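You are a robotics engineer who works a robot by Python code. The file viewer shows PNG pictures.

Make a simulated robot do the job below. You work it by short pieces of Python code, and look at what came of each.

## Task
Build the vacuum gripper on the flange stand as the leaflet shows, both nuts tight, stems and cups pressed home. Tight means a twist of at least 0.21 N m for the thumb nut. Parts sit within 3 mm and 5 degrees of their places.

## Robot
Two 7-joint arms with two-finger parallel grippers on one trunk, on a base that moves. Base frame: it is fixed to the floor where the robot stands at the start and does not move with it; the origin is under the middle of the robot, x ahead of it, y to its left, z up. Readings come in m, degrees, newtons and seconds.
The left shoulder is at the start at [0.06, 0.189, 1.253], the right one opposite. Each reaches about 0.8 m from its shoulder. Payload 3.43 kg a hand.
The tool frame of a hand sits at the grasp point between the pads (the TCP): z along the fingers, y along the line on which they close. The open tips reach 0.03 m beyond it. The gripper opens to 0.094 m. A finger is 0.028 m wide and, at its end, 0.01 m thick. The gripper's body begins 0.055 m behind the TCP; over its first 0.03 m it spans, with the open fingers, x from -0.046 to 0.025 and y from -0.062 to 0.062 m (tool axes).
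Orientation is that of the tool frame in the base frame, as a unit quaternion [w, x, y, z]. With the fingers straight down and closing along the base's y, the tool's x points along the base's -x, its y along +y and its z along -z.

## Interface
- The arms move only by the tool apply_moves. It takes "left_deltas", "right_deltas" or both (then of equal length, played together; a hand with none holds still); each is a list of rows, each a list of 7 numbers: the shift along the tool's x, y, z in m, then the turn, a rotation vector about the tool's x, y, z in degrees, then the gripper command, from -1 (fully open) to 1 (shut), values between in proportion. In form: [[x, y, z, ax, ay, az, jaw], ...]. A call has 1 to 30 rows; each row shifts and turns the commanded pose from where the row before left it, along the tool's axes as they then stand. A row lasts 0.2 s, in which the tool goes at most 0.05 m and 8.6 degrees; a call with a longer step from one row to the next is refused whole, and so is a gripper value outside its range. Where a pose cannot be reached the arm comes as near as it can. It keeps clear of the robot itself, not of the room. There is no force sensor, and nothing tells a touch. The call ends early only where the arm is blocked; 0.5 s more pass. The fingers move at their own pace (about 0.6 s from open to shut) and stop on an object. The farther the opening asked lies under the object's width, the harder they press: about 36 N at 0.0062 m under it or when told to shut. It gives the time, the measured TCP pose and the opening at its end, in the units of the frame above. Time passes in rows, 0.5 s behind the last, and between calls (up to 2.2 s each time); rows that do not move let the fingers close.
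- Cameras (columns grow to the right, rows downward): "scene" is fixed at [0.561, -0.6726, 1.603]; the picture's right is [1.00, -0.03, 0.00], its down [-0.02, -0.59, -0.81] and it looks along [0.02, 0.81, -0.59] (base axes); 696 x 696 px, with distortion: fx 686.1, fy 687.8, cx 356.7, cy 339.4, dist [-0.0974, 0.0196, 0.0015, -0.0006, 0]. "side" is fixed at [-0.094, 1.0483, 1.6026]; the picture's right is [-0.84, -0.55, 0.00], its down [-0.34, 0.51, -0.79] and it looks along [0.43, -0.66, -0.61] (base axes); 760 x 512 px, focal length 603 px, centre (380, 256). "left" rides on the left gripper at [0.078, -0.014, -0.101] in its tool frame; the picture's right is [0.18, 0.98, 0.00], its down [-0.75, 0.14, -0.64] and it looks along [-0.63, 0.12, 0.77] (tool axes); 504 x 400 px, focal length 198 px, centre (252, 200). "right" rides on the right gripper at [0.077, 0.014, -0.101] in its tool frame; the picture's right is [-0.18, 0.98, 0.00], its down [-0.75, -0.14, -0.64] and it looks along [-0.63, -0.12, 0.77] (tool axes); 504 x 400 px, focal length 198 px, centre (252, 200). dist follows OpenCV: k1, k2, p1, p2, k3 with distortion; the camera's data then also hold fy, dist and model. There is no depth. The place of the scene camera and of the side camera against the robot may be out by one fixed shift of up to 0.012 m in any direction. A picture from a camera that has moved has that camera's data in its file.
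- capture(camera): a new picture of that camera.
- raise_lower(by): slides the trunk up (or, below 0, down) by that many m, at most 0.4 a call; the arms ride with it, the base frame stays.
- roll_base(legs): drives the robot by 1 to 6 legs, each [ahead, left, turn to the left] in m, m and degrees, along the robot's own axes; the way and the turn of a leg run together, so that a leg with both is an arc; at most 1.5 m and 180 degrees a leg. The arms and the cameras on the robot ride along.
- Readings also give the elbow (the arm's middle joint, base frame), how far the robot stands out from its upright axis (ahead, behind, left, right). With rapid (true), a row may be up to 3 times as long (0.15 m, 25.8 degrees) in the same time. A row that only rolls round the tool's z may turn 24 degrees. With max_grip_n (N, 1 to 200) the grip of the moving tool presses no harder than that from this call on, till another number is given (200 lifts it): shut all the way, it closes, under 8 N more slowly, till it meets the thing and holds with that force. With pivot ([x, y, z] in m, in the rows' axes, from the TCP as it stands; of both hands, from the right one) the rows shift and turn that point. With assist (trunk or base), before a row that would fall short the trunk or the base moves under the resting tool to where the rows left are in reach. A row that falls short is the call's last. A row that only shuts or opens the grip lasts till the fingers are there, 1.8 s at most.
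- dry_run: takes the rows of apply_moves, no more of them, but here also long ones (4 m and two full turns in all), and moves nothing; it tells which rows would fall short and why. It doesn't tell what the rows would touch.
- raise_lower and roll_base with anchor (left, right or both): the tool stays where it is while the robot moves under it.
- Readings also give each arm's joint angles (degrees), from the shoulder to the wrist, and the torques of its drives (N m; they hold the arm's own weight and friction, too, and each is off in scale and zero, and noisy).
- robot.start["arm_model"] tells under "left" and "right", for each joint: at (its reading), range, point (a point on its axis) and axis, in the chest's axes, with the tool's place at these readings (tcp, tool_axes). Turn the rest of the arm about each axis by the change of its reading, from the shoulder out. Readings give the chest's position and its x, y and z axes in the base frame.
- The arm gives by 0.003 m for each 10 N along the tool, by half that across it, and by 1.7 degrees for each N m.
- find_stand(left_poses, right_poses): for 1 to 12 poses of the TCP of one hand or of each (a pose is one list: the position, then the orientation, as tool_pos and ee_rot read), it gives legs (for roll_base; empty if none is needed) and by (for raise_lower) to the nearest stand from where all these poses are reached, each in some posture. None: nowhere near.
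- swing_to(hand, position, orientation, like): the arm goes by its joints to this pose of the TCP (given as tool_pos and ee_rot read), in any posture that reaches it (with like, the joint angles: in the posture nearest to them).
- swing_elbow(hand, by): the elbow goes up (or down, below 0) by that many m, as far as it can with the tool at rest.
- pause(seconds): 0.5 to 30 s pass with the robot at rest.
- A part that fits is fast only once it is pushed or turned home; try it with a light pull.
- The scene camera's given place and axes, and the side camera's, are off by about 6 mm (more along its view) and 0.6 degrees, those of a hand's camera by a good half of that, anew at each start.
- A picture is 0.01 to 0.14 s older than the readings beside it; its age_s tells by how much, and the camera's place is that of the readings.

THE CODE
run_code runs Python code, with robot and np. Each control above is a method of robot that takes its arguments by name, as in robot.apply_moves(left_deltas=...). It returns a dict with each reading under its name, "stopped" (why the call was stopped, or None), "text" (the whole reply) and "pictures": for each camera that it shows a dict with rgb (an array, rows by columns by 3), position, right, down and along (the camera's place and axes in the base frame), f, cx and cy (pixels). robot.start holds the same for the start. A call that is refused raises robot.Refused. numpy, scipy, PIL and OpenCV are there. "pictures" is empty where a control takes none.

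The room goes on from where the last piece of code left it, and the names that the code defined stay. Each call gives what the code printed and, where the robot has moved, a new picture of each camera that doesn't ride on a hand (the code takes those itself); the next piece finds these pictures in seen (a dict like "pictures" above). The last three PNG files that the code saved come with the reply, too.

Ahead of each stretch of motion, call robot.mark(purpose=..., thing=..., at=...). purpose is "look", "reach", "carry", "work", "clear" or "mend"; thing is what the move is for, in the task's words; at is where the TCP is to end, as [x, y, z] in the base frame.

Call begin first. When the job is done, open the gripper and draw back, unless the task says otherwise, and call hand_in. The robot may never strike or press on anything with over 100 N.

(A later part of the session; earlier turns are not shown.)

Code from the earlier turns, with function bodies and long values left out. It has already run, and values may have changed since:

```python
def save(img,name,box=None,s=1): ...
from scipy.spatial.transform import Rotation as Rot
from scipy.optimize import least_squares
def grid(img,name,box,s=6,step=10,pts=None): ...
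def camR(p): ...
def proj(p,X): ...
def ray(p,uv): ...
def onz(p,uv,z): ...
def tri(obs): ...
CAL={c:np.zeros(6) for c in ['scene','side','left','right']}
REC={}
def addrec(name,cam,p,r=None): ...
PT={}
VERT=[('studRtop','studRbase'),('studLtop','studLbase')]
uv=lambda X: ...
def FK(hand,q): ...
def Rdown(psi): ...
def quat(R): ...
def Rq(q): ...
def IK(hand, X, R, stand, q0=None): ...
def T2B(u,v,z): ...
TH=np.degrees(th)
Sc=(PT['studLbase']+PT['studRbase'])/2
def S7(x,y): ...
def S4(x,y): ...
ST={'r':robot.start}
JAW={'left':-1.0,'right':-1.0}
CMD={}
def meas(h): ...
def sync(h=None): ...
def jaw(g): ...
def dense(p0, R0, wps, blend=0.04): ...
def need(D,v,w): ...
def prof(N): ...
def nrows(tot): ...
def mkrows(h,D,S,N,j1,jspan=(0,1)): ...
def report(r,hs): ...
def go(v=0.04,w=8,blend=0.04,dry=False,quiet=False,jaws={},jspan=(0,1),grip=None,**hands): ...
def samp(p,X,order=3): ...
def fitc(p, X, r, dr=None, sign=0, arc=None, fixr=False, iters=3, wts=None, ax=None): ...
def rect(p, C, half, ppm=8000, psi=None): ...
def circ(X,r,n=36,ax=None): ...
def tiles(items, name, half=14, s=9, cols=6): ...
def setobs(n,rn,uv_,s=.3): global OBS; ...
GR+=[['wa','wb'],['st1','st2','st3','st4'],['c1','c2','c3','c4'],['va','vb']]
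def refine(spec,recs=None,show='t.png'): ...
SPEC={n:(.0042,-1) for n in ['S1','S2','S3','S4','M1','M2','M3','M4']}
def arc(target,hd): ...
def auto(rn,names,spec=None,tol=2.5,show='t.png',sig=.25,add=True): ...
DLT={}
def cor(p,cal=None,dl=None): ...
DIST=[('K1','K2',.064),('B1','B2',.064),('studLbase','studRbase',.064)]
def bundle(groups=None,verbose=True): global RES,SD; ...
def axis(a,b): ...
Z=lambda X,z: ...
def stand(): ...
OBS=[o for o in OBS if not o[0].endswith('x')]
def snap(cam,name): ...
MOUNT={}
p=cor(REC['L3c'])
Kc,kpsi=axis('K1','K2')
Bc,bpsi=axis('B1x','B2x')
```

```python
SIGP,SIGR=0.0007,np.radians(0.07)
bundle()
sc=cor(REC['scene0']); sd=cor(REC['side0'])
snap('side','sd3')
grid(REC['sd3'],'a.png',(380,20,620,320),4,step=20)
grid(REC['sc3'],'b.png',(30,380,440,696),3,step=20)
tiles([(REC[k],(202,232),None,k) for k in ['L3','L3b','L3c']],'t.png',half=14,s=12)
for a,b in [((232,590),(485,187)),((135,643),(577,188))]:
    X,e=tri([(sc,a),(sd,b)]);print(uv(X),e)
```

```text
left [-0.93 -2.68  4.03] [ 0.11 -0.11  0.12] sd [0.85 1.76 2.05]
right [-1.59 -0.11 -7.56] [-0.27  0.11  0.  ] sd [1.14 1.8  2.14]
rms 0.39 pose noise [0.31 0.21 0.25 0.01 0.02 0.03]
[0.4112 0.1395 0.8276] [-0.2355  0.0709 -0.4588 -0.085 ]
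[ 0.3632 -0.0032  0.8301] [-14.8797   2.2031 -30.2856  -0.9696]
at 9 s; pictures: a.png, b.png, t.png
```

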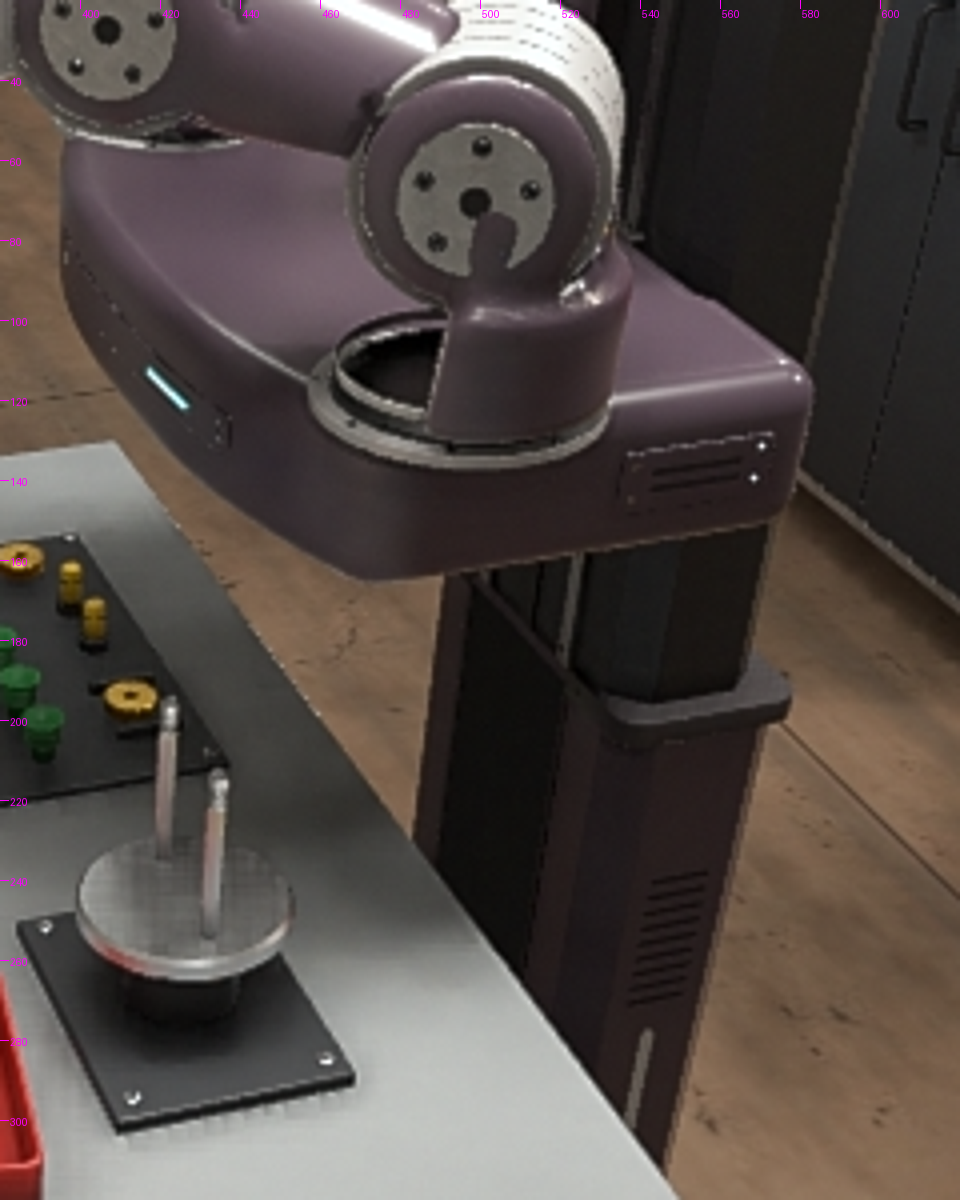

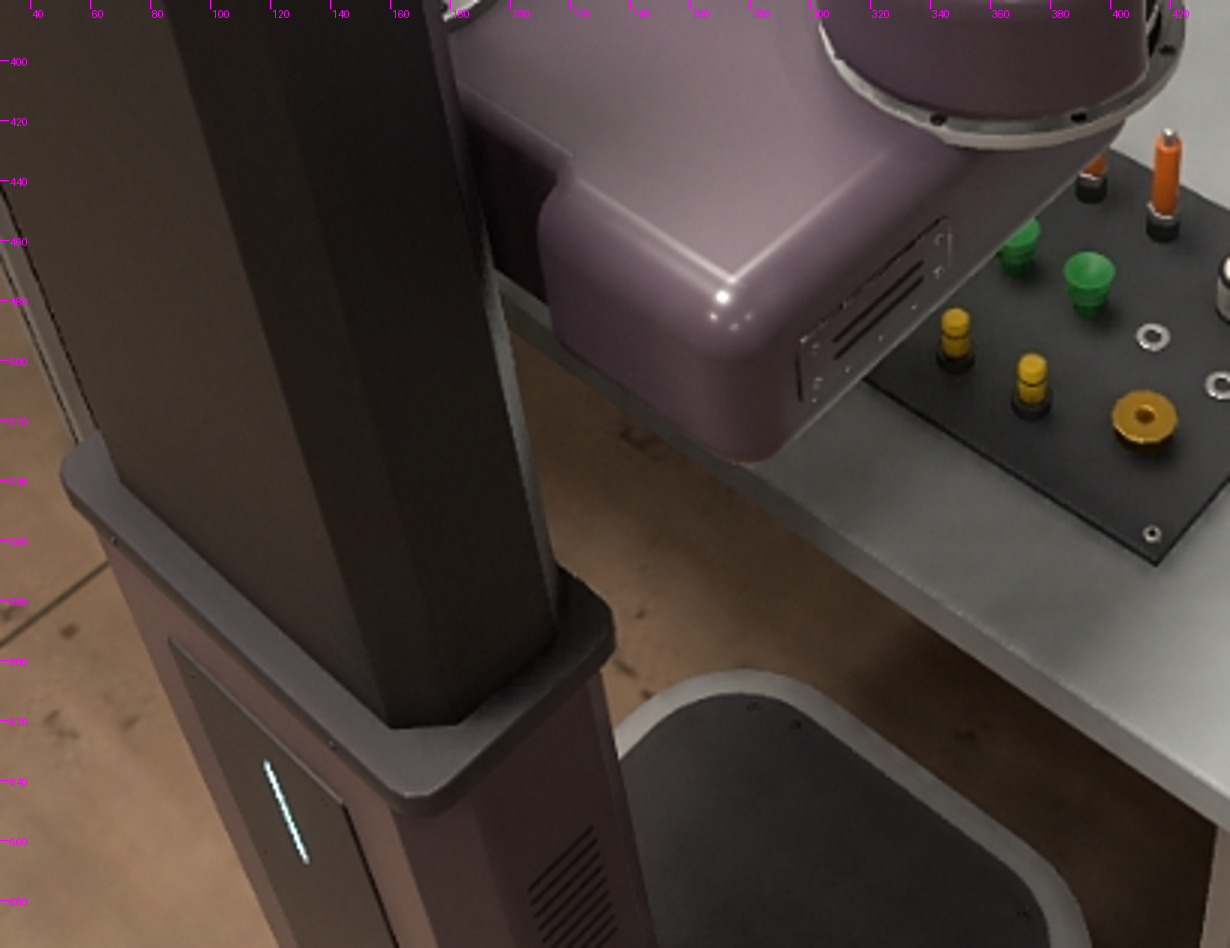

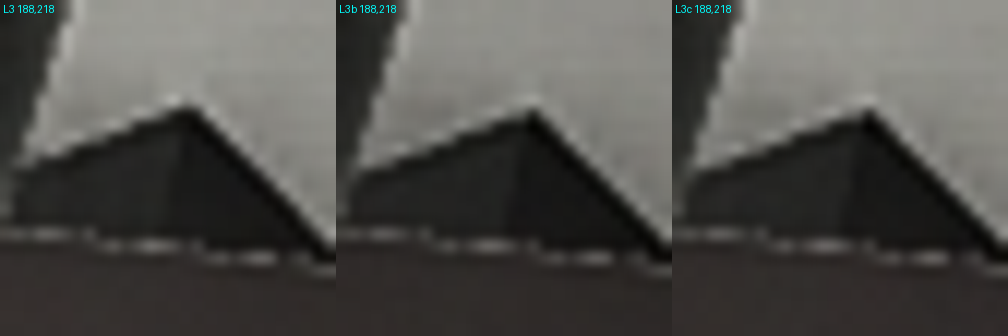

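```python
def mountR(c):
    al=np.array([-0.6312,0.1181,0.7666]); rt=np.array([0.1843,0.9829,0.0])
    if c=='right': al=al*[1,-1,1]; rt=rt*[-1,1,1]
    al/=np.linalg.norm(al); rt-=al*(rt@al); rt/=np.linalg.norm(rt); return np.stack([rt,np.cross(al,rt),al],1)
MOUNT={'left':(np.array([.0775,-.014,-.1008]),mountR('left')),'right':(np.array([.0772,.014,-.1005]),mountR('right'))}
def toolcam(p):
    # the picture's camera in the tool frame
    q=dict(p); t,R=MOUNT[p['cam']]; q['position']=t.copy(); q['right'],q['down'],q['along']=R.T
    return cor(q,dl=0)
def fingerpts(g):
    out=[]
    for s in(-1,1):
        for x in(-.014,.014):
            for z in np.arange(-.02,.0301,.005): out.append([x,s*g/2,z])
        for x in np.arange(-.014,.0141,.004): out.append([x,s*g/2,.03])
        out.append([.014,s*(g/2+.01),.03])
    return np.array(out)
it=[]
for k,g in [('left0',.094),('L2',.076),('right0',.094),('R2',.076)]:
    p=toolcam(REC[k]); pts=proj(p,fingerpts(g))
    for s in(-1,1): it.append((p,proj(p,[0,s*g/2,.02]),pts,k))
tiles(it,'t.png',half=32,s=6,cols=4)
for c in('left','right'): print(toolcam(REC[c+'0'])['position'])
```

```text
[ 0.0768 -0.0148 -0.096 ]
[ 0.0823  0.0133 -0.1062]
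at 9 s; pictures: t.png
```

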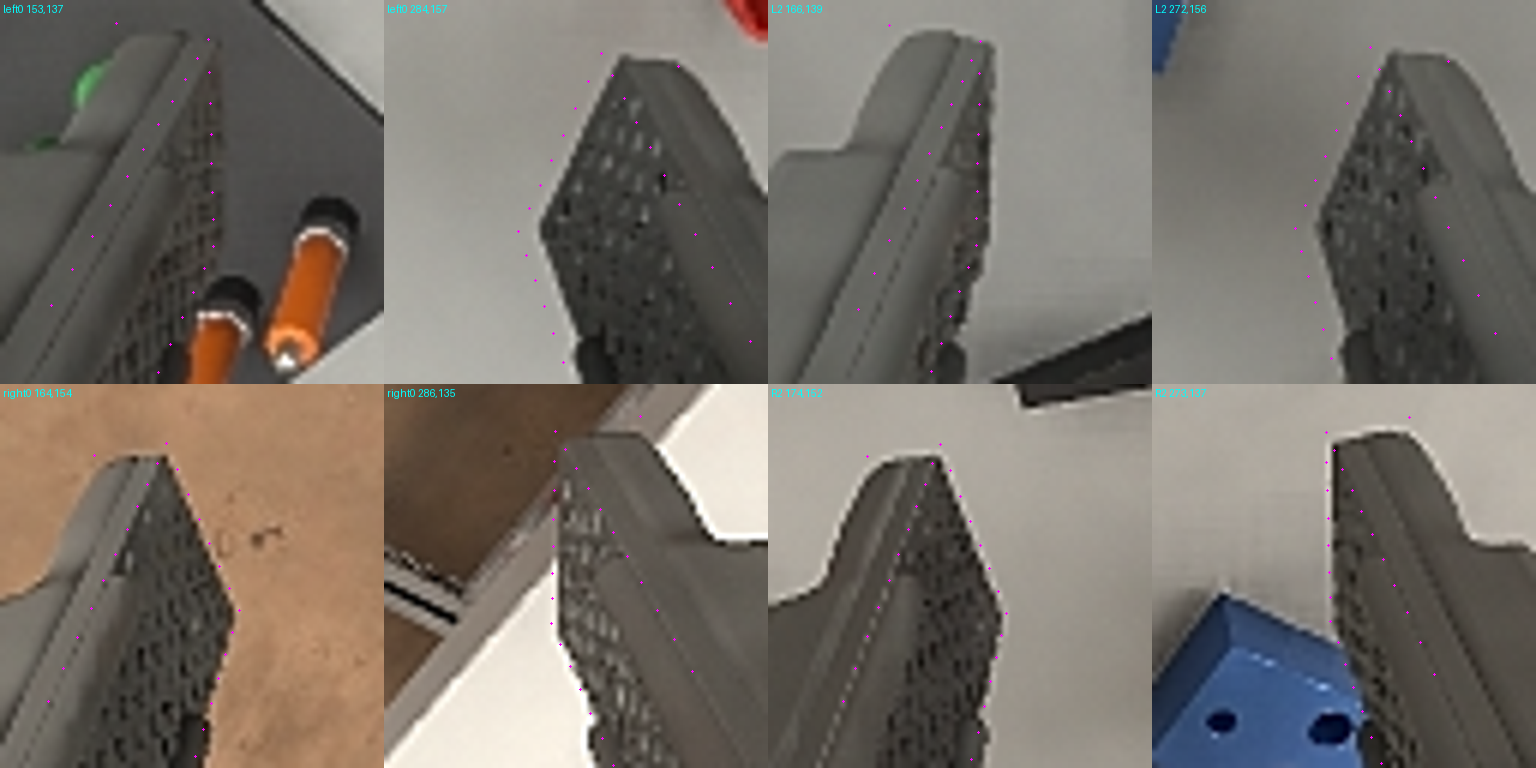

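```python
TOB=[('left',.094,[(189.5,143.2),(189.8,177.5),(324,166.5),(310,195.2)]),('left',.0761,[(203.8,146.5),(203,179),(312.3,164.7),(299.5,194.2)]),
('right',.0939,[(191.7,166),(203.3,192),(315.5,144.3),(315.2,176.5)]),('right',.0758,[(202.5,164),(213,190),(303.2,147),(303,178.5)])]
def tcam(c,d):
    t,R=MOUNT[c]; q=dict(cam=c,name='',position=t.copy(),f=197.9,cx=252.,cy=200.); q['right'],q['down'],q['along']=R.T; return cor(q,{c:d},0)
def tres(c,d,w,dl):
    return np.concatenate([(proj(tcam(c,d),[[w,-g/2-dl,.03],[-w,-g/2-dl,.03],[w,g/2+dl,.03],[-w,g/2+dl,.03]])-np.array(u_)).ravel() for cc,g,u_ in TOB if cc==c])
def f(x):
    return np.r_[tres('left',x[:6],x[12],x[13])/.5,tres('right',x[6:12],x[12],x[13])/.5,(x[3:6]-CAL['left'][3:])/.002,(x[9:12]-CAL['right'][3:])/.002,x[13]/.0005]
s=least_squares(f,np.r_[CAL['left'],CAL['right'],.013,0],x_scale=.001)
print(s.x*1000,np.sqrt(np.mean(s.fun**2)));print(CAL['left']*1000,CAL['right']*1000)
print(tcam('left',s.x[:6])['position'],tcam('right',s.x[6:12])['position'])
```

```text
[-3.036  -3.0696  7.0012  1.8249 -1.6104  1.4487 -1.6897 -1.5376 -5.1251 -4.9747  1.9155 -1.734  13.3853 -0.1104] 0.763523887031867
[-0.9307 -2.6816  4.0273  1.8348 -1.9043  2.0511] [-1.59   -0.1052 -7.5633 -4.7426  1.8351  0.0702]
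[ 0.0748 -0.0166 -0.0935] [ 0.0819  0.0132 -0.1034]
at 9 s; pictures: none, as the robot has not moved
```

```python
def bundle(groups=None,verbose=True):
    groups=groups or GR
    names=sorted({o[0] for o in OBS}); cams=list(CAL)
    for n in names:
        if n not in PT: PT[n]=tri([(cor(REC[o[1]]),o[2]) for o in OBS if o[0]==n])[0]
    byrec={}
    for o in OBS: byrec.setdefault(o[1],[]).append(o)
    hr=[rn for rn in byrec if REC[rn]['cam'] in('left','right')]
    x=np.concatenate([CAL[c] for c in cams]+[DLT.get(rn,np.zeros(6)) for rn in hr]+[PT[n] for n in names])
    o1=24; o2=24+6*len(hr); idx={n:o2+3*i for i,n in enumerate(names)}; nx=len(x)
    rows=[];rhs=[]
    def lin(co,b,s):
        a=np.zeros(nx)
        for i,c in co: a[i]+=c
        rows.append(a/s); rhs.append(b/s)
    for i,c in enumerate(cams):
        s=[.008,.008,.012,.01,.01,.01] if c in('scene','side') else [.003,.003,.006,.005,.005,.005]
        for k in range(6): lin([(6*i+k,1)],0,s[k])
    for i in range(len(hr)):
        for k in range(6): lin([(o1+6*i+k,1)],0,SIGP if k<3 else SIGR)
    for g in groups:
        g=[n for n in g if n in idx]
        for n in g: lin([(idx[n]+2,1)]+[(idx[m]+2,-1/len(g)) for m in g],0,.0001)
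    for a,b in VERT:
        if a in idx and b in idx:
            for k in(0,1): lin([(idx[a]+k,1),(idx[b]+k,-1)],0,.0001)
    for a,b,dz in DZ:
        if a in idx and b in idx: lin([(idx[a]+2,1),(idx[b]+2,-1)],dz,.0002)
    Al,bl=np.array(rows),np.array(rhs)
    for it in range(6):
        J=[Al];r=[Al@x-bl];allr={}
        for rn,os in byrec.items():
            p=REC[rn]; ci=6*cams.index(p['cam']); d=x[ci:ci+6].copy(); hi=o1+6*hr.index(rn) if rn in hr else None
            if hi is not None: d+=x[hi:hi+6]
            X=np.array([x[idx[o[0]]:idx[o[0]]+3] for o in os]); sg=np.array([o[3] for o in os])[:,None]
            f=lambda d,X:proj(cor(p,{p['cam']:d},0),X)
            f0=f(d,X); e=(f0-np.array([o[2] for o in os])); allr[rn]=e
            w=1/sg/np.sqrt(1+(np.linalg.norm(e,axis=1)[:,None]/sg/2)**2) if it>0 else 1/sg
            Jr=np.zeros((len(os),2,nx))
            for k in range(6):
                dd=d.copy();dd[k]+=1e-6; g=(f(dd,X)-f0)/1e-6*w; Jr[:,:,ci+k]=g
                if hi is not None: Jr[:,:,hi+k]=g
            for k in range(3):
                g=(f(d,X+np.eye(3)[k]*1e-6)-f0)/1e-6*w
                for j,o in enumerate(os): Jr[j,:,idx[o[0]]+k]=g[j]
            J.append(Jr.reshape(-1,nx)); r.append((e*w).ravel())
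        for c in('left','right'):
            ci=6*cams.index(c); d=x[ci:ci+6]; f0=tres(c,d,.0134,0); j=np.zeros((len(f0),nx))
            for k in range(6): j[:,ci+k]=(tres(c,d+np.eye(6)[k]*1e-6,.0134,0)-f0)/1e-6
            J.append(j/.5); r.append(f0/.5)
        for a,b,L in DIST:
            if a in idx and b in idx:
                dv=x[idx[a]:idx[a]+3]-x[idx[b]:idx[b]+3]; n=np.linalg.norm(dv); j=np.zeros((1,nx)); j[0,idx[a]:idx[a]+3]=dv/n/.0002; j[0,idx[b]:idx[b]+3]=-dv/n/.0002
                J.append(j); r.append([(n-L)/.0002])
        J=np.vstack(J);r=np.concatenate(r); Hh=J.T@J+np.eye(nx)*1e-2; x=x-np.linalg.solve(Hh,J.T@r)
    C=np.linalg.inv(Hh); sd_=np.sqrt(np.diag(C))
    for i,c in enumerate(cams): CAL[c]=x[6*i:6*i+6].copy()
    for i,rn in enumerate(hr): DLT[rn]=x[o1+6*i:o1+6*i+6].copy()
    global SD,RES
    SD={n:sd_[idx[n]:idx[n]+3]*1000 for n in names}; RES={(o[0],rn):allr[rn][j] for rn,os in byrec.items() for j,o in enumerate(os)}
    for n in names: PT[n]=x[idx[n]:idx[n]+3].copy()
    if verbose:
        for i,c in enumerate(cams):
            if c in('left','right'): print(c,np.round(CAL[c][:3]*1000,2),np.round(np.degrees(CAL[c][3:]),2),'sd',np.round(sd_[6*i:6*i+3]*1000,2))
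        D=np.array([DLT[k] for k in hr]); print('rms',round(np.sqrt(np.mean(r**2)),2),'pose noise',np.round(np.sqrt((D**2).mean(0))*[1e3,1e3,1e3,57.3,57.3,57.3],2))
DZ=[]
bundle()
Kc,kpsi=axis('K1','K2');Bc,bpsi=axis('B1x','B2x');print(Kc,kpsi,Bc,bpsi,PT['studRbase'],PT['wa'])
def rows_(h,rows,grip=None,quiet=False):
    kw={} if grip is None else dict(max_grip_n=grip)
    r=robot.apply_moves(**{h+'_deltas':[[float(a) for a in q] for q in rows]},**kw); ST['r']=r
    p,R=CMD[h]
    for q in rows: p=p+R@np.array(q[:3]); R=R@Rot.from_rotvec(np.radians(q[3:6])).as_matrix()
    CMD[h]=(p,R); JAW[h]=float(rows[-1][6])
    if not quiet or r['stopped']: report(r,[h])
    return r
def setjaw(h,j,grip=None): return rows_(h,[[0,0,0,0,0,0,j]],grip)
go(right=[(Z(Kc,Kc[2]+.019),Rdown(kpsi))],v=.02)
setjaw('right',1)
snap('right','R4')
tK=toolcam(REC['R4'])
save(REC['R4'],'a.png',(150,70,360,260),5)
```

```text
left [-3.26 -2.82  6.43] [0.18 0.02 0.14] sd [0.31 0.31 0.37]
right [-1.71 -1.57 -5.79] [-0.32  0.1  -0.05] sd [0.28 0.32 0.43]
rms 0.48 pose noise [0.51 0.43 0.41 0.02 0.02 0.03]
[0.9546 0.2225 0.8686] -58.6102744066849 [0.8634 0.3357 0.8769] 0.487282626850991 [0.3729 0.2114 0.9182] [ 0.6554 -0.0167  0.8543]
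t=10.2 right pos [0.9544 0.2223 0.8869] err mm [-0.19 -0.16 -0.68] deg [ 0.1  -0.06 -0.06] gap 0.0758 q [8.0, 69.3, 19.4, 50.7, 0.0, 40.4, -79.0] tq [-0.86, -18.19, -10.11, -4.67, 0.11, -0.06, -0.03]
t=11.2 right pos [0.9526 0.2237 0.8878] err mm [-1.99  1.24  0.22] deg [ 0.06  0.1  -0.06] gap 0.0517 q [8.0, 69.4, 19.4, 50.6, 0.1, 40.5, -79.0] tq [-1.15, -17.31, -10.24, -4.87, 0.06, 0.16, 0.08]
at 11 s; pictures: scene, side, a.png
```

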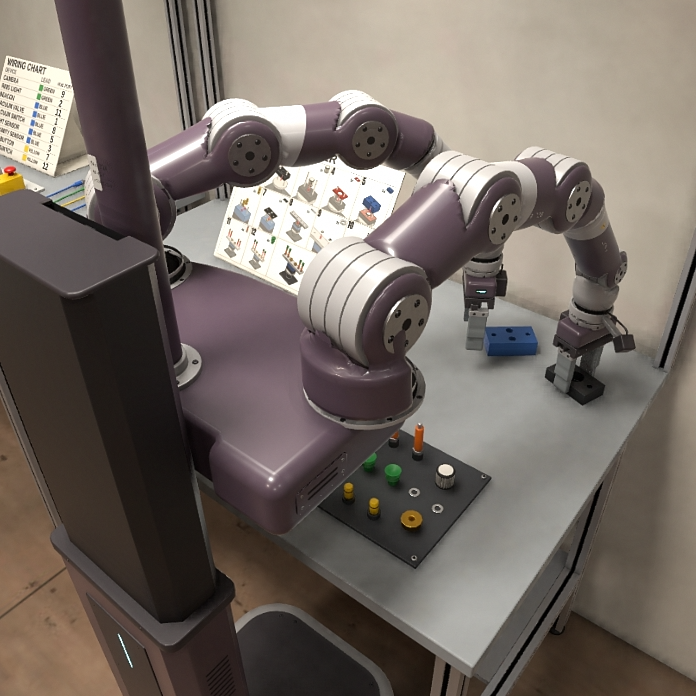

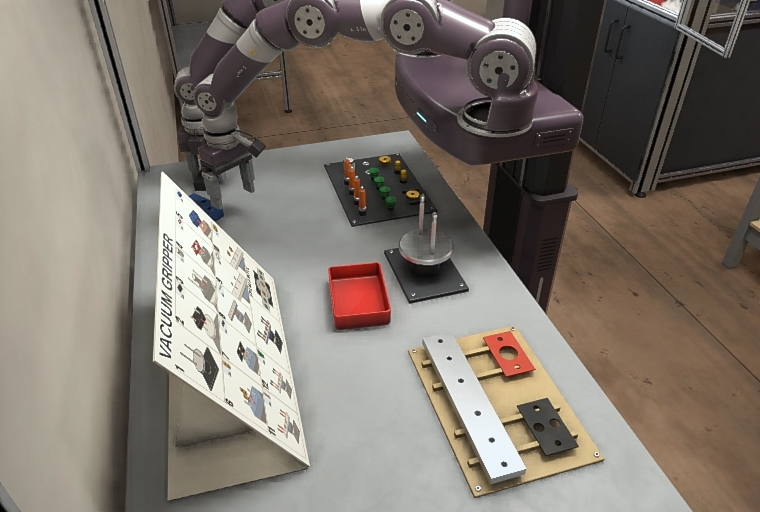

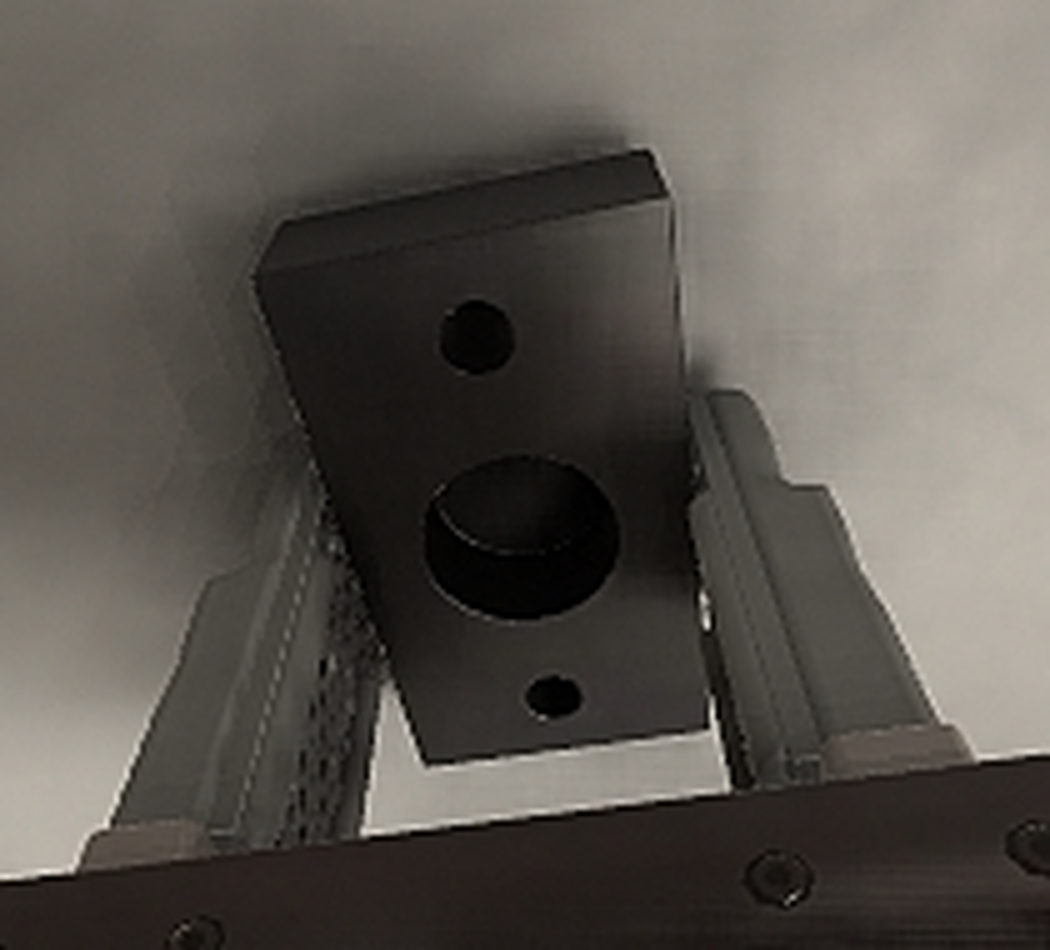

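```python
robot.mark(purpose='carry',thing='black adapter block',at=[float(Sc[0]),float(Sc[1]),0.957])
go(right=[(Z(Kc,.95),Rdown(kpsi)),(T2B(.60,.60,1.07),Rdown(TH))],v=.035)
snap('right','R5')
robot.mark(purpose='mend',thing='blue manifold block, which slid out of reach',at=[float(Bc[0]),float(Bc[1]),0.89])
r=robot.roll_base(legs=[[.048,-.02,0]]);ST['r']=r;sync();print(r['text'])
snap('left','L4');snap('scene','sc4')
it=auto('L4',['B1x','B2x','Bnx','Bfx'],tol=4)
tiles(it,'t.png',half=20,s=6)
go(dry=True,left=[(Z(Bc,.935),Rdown(bpsi+180)),(Z(Bc,.89),Rdown(bpsi+180))])
save(REC['R5'],'a.png',s=2)
```

```text
t=13.7 right pos [0.8434 0.0821 1.07  ] err mm [-1.21  0.67  0.  ] deg [-0.15 -0.07 -0.02] gap 0.0517 q [12.9, 11.2, 35.0, 103.8, -0.4, 29.9, -102.7] tq [-0.94, -10.74, -9.77, -4.83, 0.11, 0.07, 0.0]
t: 15.2
left_tool_pos: [0.8312, 0.3275, 0.9346]
left_ee_rot: [0.0, 0.052, 0.999, 0.001]
left_finger_gap: 0.0761
left_joint angles: [-30.0, 69.8, 9.2, 54.7, -0.1, 46.1, -26.4]
left_joint torques: [-1.09, -16.5, -10.67, -3.3, -0.07, 0.04, 0.04]
left_elbow: [0.6239, 0.249, 1.3031]
right_tool_pos: [0.8894, 0.1052, 1.0693]
right_ee_rot: [0.0, 0.941, -0.339, 0.001]
right_finger_gap: 0.0517
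right_joint angles: [12.9, 11.1, 35.0, 104.0, -0.4, 29.8, -102.6]
right_joint torques: [-1.09, -11.29, -9.19, -4.36, 0.1, -0.1, 0.01]
right_elbow: [0.7562, 0.0046, 1.493]
trunk travel left (down, up): [-0.825, 0.165]
robot x, y, heading: [0.4381, -0.0248, 50.3]
stands out: [0.576, 0.263, 0.277, 0.37]
chest position: [0.4395, -0.0229, 1.252]
chest axes: [[0.6372, 0.7707, -0.0023], [-0.7707, 0.6372, 0.0012], [0.0024, 0.001, 1.0]]
L4 B1x dpx [-1.64  0.2 ] dmm [ 0.29 -1.36] r 4.65 e 0.12 True
L4 B2x dpx [-1.44  0.05] dmm [ 0.19 -1.49] r 4.43 e 0.12 True
L4 Bnx dpx [-1.52  0.08] dmm [ 0.2  -1.42] r 6.83 e 0.15 True
L4 Bfx dpx [-1.44  0.14] dmm [ 0.27 -1.34] r 6.84 e 0.12 True
2 left hand would fall short: row 2 (row 2: joint 6 at its end (1 is at the shoulder); short by 0.025 m and 0.0 degrees; no clear posture reaches the last pose from here; it does with the base 0.1 m ahead and 0.0 to the left; it does with the tool turned by [11.0, -11.0, 0.0] degrees about the base axes; with assist the robot looks for a place from which the rows are in reach)
at 15 s; pictures: scene, side, t.png, a.png
```

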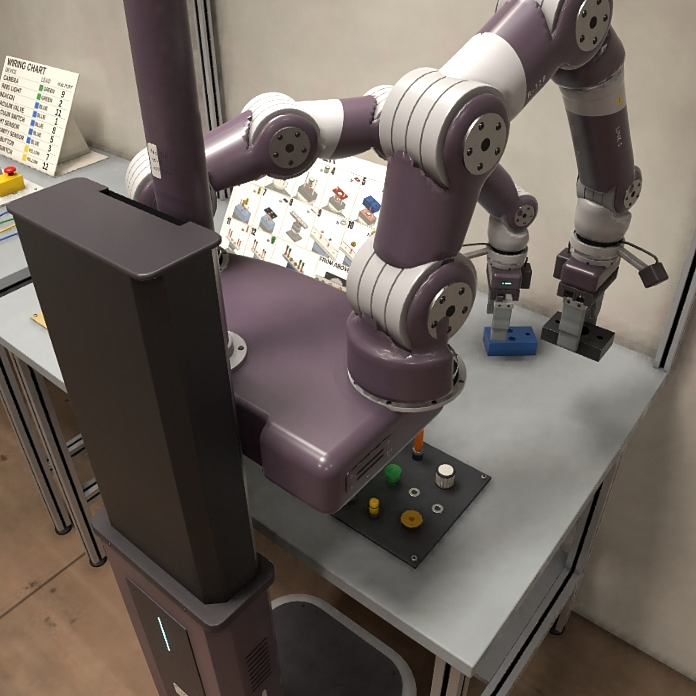

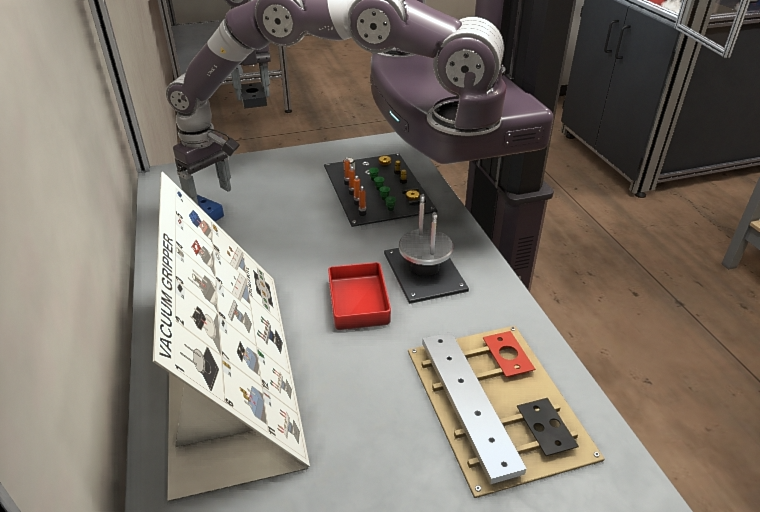

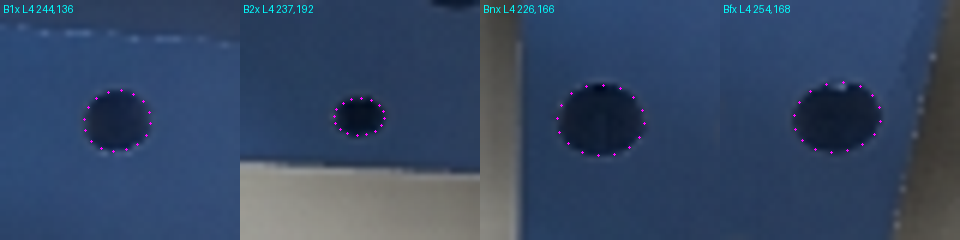

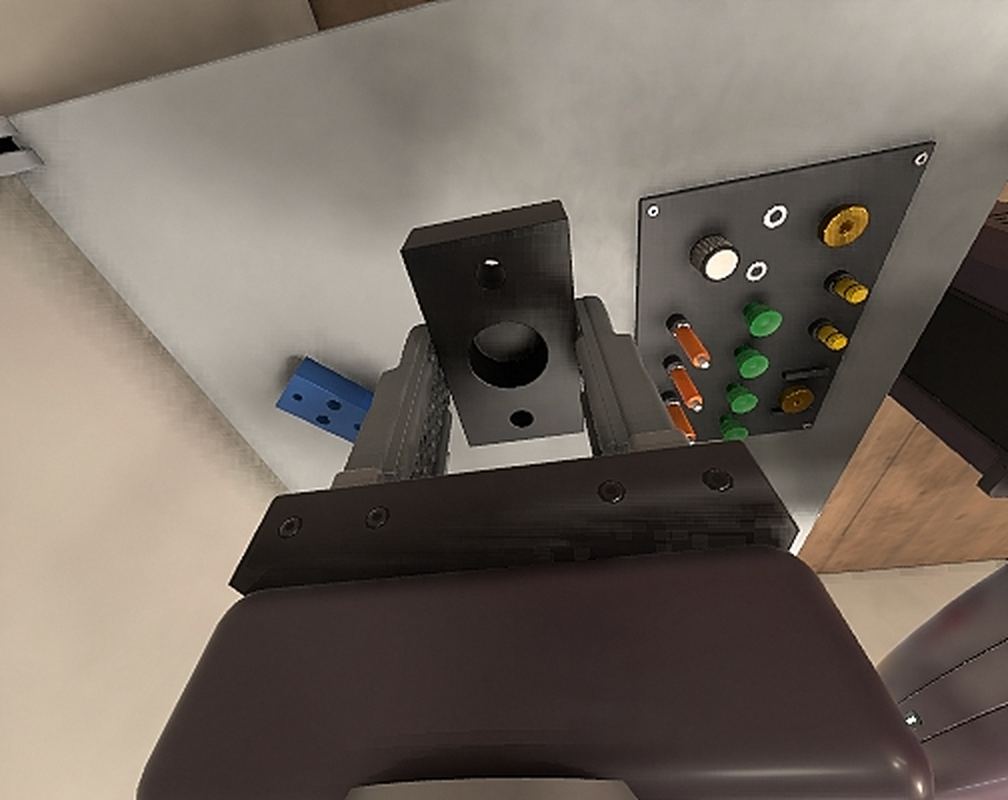

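```python
bundle();Bc,bpsi=axis('B1x','B2x');print(Bc,bpsi)
print(IK('left',Z(Bc,.89),Rdown(bpsi+180),stand()))
def Rt(psi,tilt): return Rdown(psi)@Rot.from_euler('y',tilt,degrees=True).as_matrix()
for tilt,off in [(0,0),(0,.006),(0,.012),(-4,0),(-7,0),(-10,0)]:
    R=Rt(bpsi+180,tilt); X=Z(Bc,.892)+Rdown(bpsi+180)[:,0]*off
    print(tilt,off,R[:,2],end=' '); go(dry=True,v=.015,left=[(X+[0,0,.04],R),(X,R)])
```

```text
left [-3.22 -2.84  6.42] [0.17 0.   0.14] sd [0.31 0.31 0.37]
right [-1.7  -1.55 -5.83] [-0.32  0.1  -0.04] sd [0.28 0.32 0.42]
rms 0.48 pose noise [0.47 0.44 0.41 0.02 0.02 0.03]
[0.8634 0.3352 0.877 ] 0.4211027469302909
(np.float64(5.610276424831128), array([-30.5052,  94.2756, -12.2943,  44.7047,   0.0531,  52.    , -19.5185]))
0 0 [ 0.  0. -1.] 7 left hand would fall short: row 5 (row 5: joint 6 at its end (1 is at the shoulder); short by 0.007 m and 0.0 degrees; no clear posture reaches the last pose from here; it does with the base 0.1 m ahead and 0.0 to the left; it does with the tool turned by [11.0, -11.0, 0.0] degrees about the base axes; with assist the robot looks for a place from which the rows are in reach)
0 0.006 [ 0.  0. -1.] 6 every row is in reach
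0 0.012 [ 0.  0. -1.] 6 every row is in reach
-4 0 [ 0.0698  0.0005 -0.9976] 7 every row is in reach
-7 0 [ 0.1219  0.0009 -0.9925] 7 every row is in reach
-10 0 [ 0.1736  0.0013 -0.9848] 7 every row is in reach
at 15 s; pictures: scene, side
```

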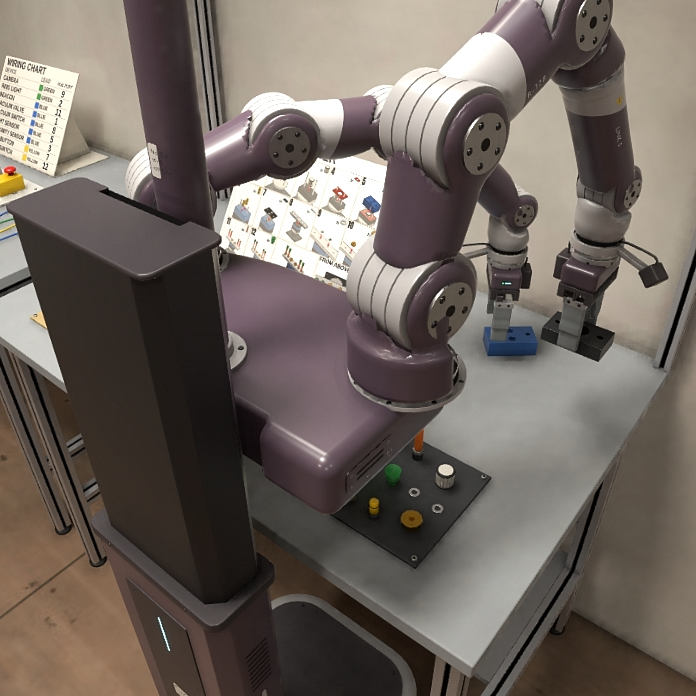

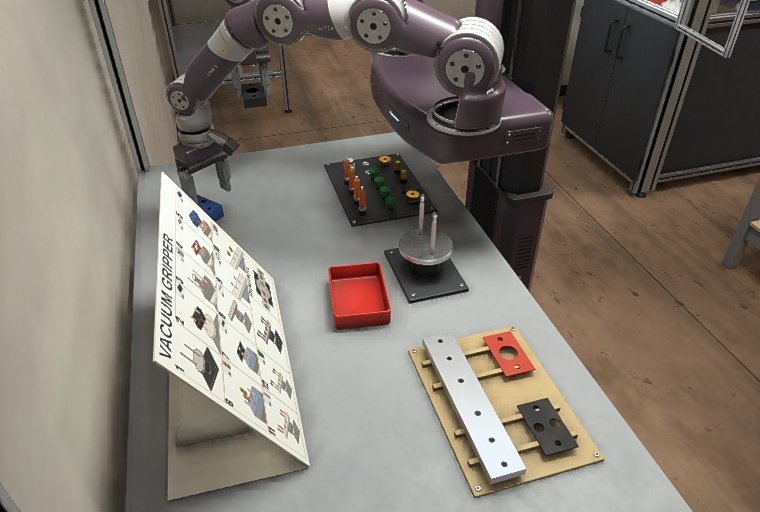

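```python
R=Rdown(bpsi+180); X=Z(Bc,.8905)+R[:,0]*.008
robot.mark(purpose='reach',thing='blue manifold block',at=[float(a) for a in X])
go(v=.015,left=[(X+[0,0,.04],R),(X,R)],blend=.02)
snap('left','L5')
it=auto('L5',['B1x','B2x','Bnx','Bfx'],tol=5,add=False)
ok=all(np.linalg.norm(i[1]-proj(i[0],PT[i[3].split()[0]]))<4 for i in it)
if ok: setjaw('left',1)
snap('left','L6')
save(REC['L6'],'a.png',(150,70,360,260),5)
```

```text
t=16.8 left pos [0.8553 0.3353 0.8909] err mm [-0.08  0.18  0.4 ] deg [-0.    0.23 -0.19] gap 0.0761 q [-30.1, 87.9, 1.3, 36.3, 0.0, 54.5, -20.1] tq [-1.02, -17.12, -11.45, -4.07, -0.04, 0.15, 0.05]
L5 B1x dpx [-1.62  4.23] dmm [ 2.82 -0.32] r 4.87 e 0.08 True
L5 B2x dpx [-0.95  2.42] dmm [ 2.9  -0.26] r 4.52 e 0.11 True
L5 Bnx dpx [-1.04  3.24] dmm [ 2.9  -0.32] r 6.94 e 0.06 True
L5 Bfx dpx [-1.38  3.12] dmm [ 2.91 -0.24] r 6.94 e 0.06 True
at 17 s; pictures: scene, side, a.png
```

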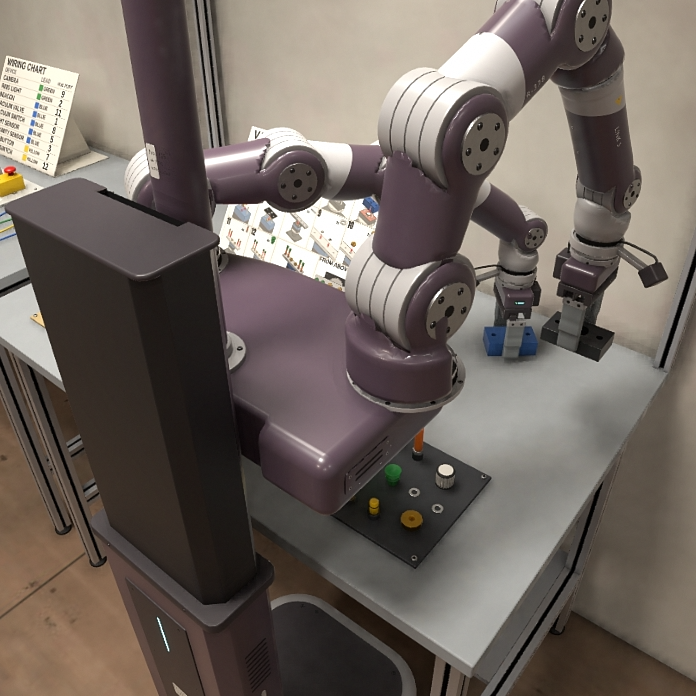

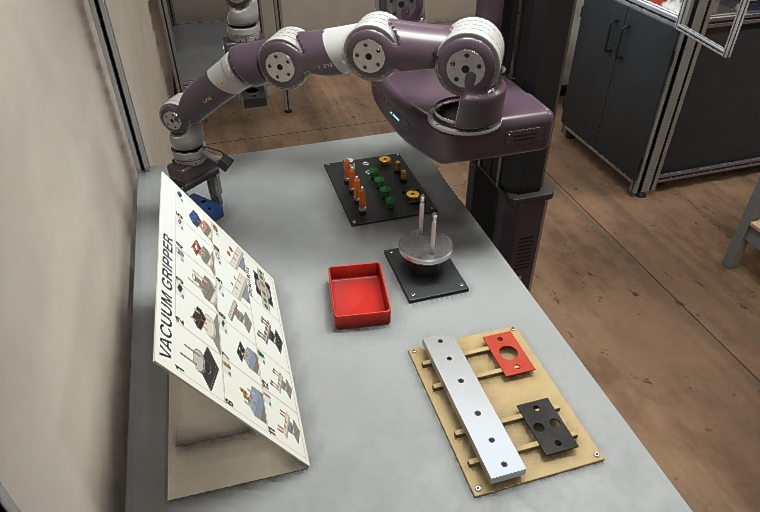

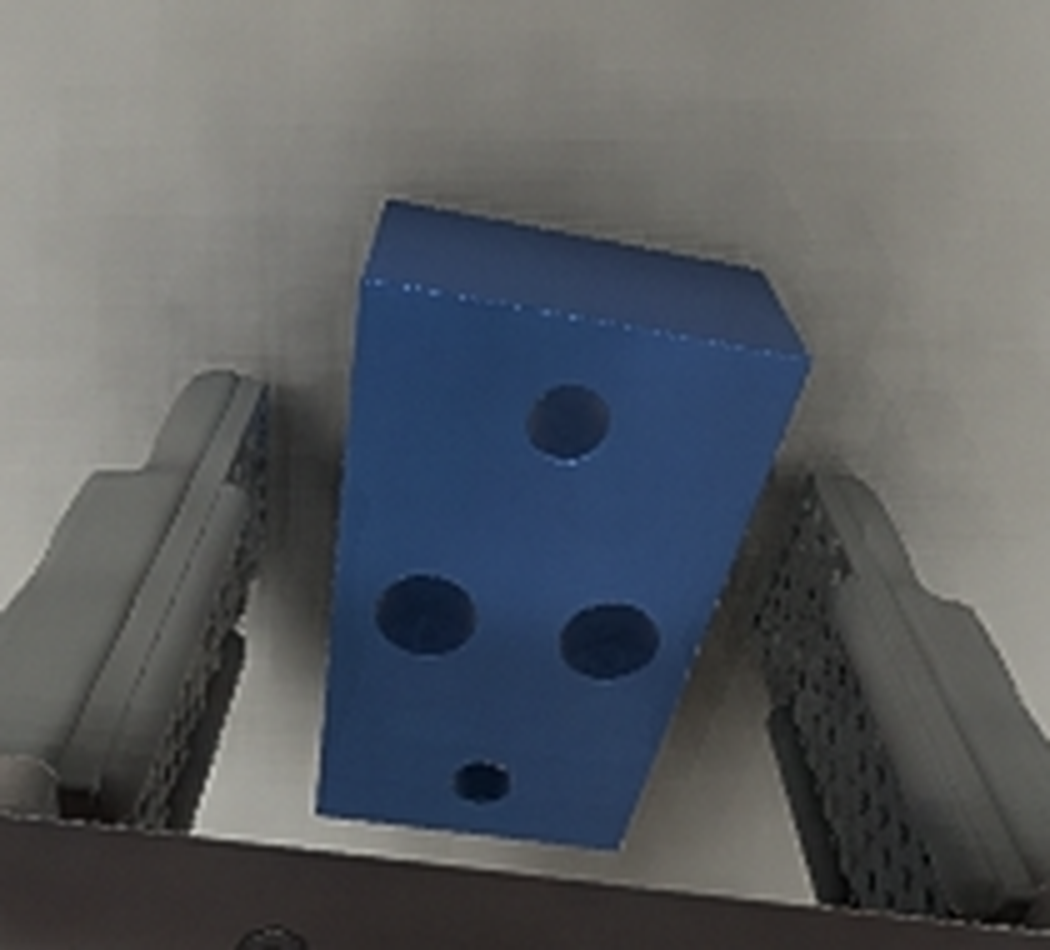

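```python
setjaw('left',1)
snap('left','L6')
Sc=(PT['studLbase']+PT['studRbase'])/2
robot.mark(purpose='carry',thing='black adapter block and blue manifold block',at=[float(Sc[0]),float(Sc[1]),1.06])
p,R=CMD['left']
go(left=[(p+[-.01,-.004,.06],R),(T2B(.38,.69,1.09),Rdown(TH+180+15))],v=.035)
snap('left','L7')
Bst=T2B(.125,.03,0)
leg=arc(Bst,TH+90);print(leg)
r=robot.roll_base(legs=[leg]);ST['r']=r;sync();print(r['text'])
snap('left','L8');snap('right','R6')
save(REC['L7'],'c.png',s=2);save(REC['L8'],'a.png',s=2);save(REC['R6'],'b.png',s=2)
```

```text
t=17.7 left pos [0.8551 0.3355 0.8913] err mm [-0.28  0.38  0.8 ] deg [-0.23 -0.23 -0.19] gap 0.0517 q [-30.0, 87.4, 1.7, 36.9, 0.3, 53.9, -20.4] tq [-0.6, -17.06, -10.75, -3.8, -0.07, -0.13, 0.03]
t=20.0 left pos [0.7316 0.2923 1.0911] err mm [-0.48  1.5   1.1 ] deg [ 0.16  0.2  -0.1 ] gap 0.0517 q [-29.9, 29.5, 18.1, 89.9, -0.3, 42.5, -44.8] tq [-0.98, -13.07, -11.46, -4.43, -0.09, 0.13, 0.05]
[-0.23112536723950894, 0.22902635821661058, 0.09011104260419955]
t: 22.6
left_tool_pos: [0.4065, 0.2602, 1.0912]
left_ee_rot: [0.0, 0.211, 0.977, 0.001]
left_finger_gap: 0.0517
left_joint angles: [-29.9, 29.4, 18.1, 90.0, -0.3, 42.4, -44.8]
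left_joint torques: [-0.34, -12.96, -11.25, -4.4, -0.02, 0.1, -0.04]
left_elbow: [0.2116, 0.1835, 1.4741]
right_tool_pos: [0.5638, 0.0736, 1.0697]
right_ee_rot: [0.001, 0.941, -0.338, 0.002]
right_finger_gap: 0.0517
right_joint angles: [12.9, 11.3, 35.0, 103.7, -0.4, 29.9, -102.6]
right_joint torques: [-0.89, -10.71, -9.87, -4.78, 0.07, 0.04, 0.02]
right_elbow: [0.4317, -0.027, 1.4947]
trunk travel left (down, up): [-0.825, 0.165]
robot x, y, heading: [0.1107, -0.0601, 50.2]
stands out: [0.485, 0.247, 0.278, 0.369]
chest position: [0.1139, -0.0558, 1.253]
chest axes: [[0.636, 0.7717, -0.0012], [-0.7717, 0.636, 0.0003], [0.001, 0.0007, 1.0]]
at 23 s; pictures: scene, side, c.png, a.png, b.png
```

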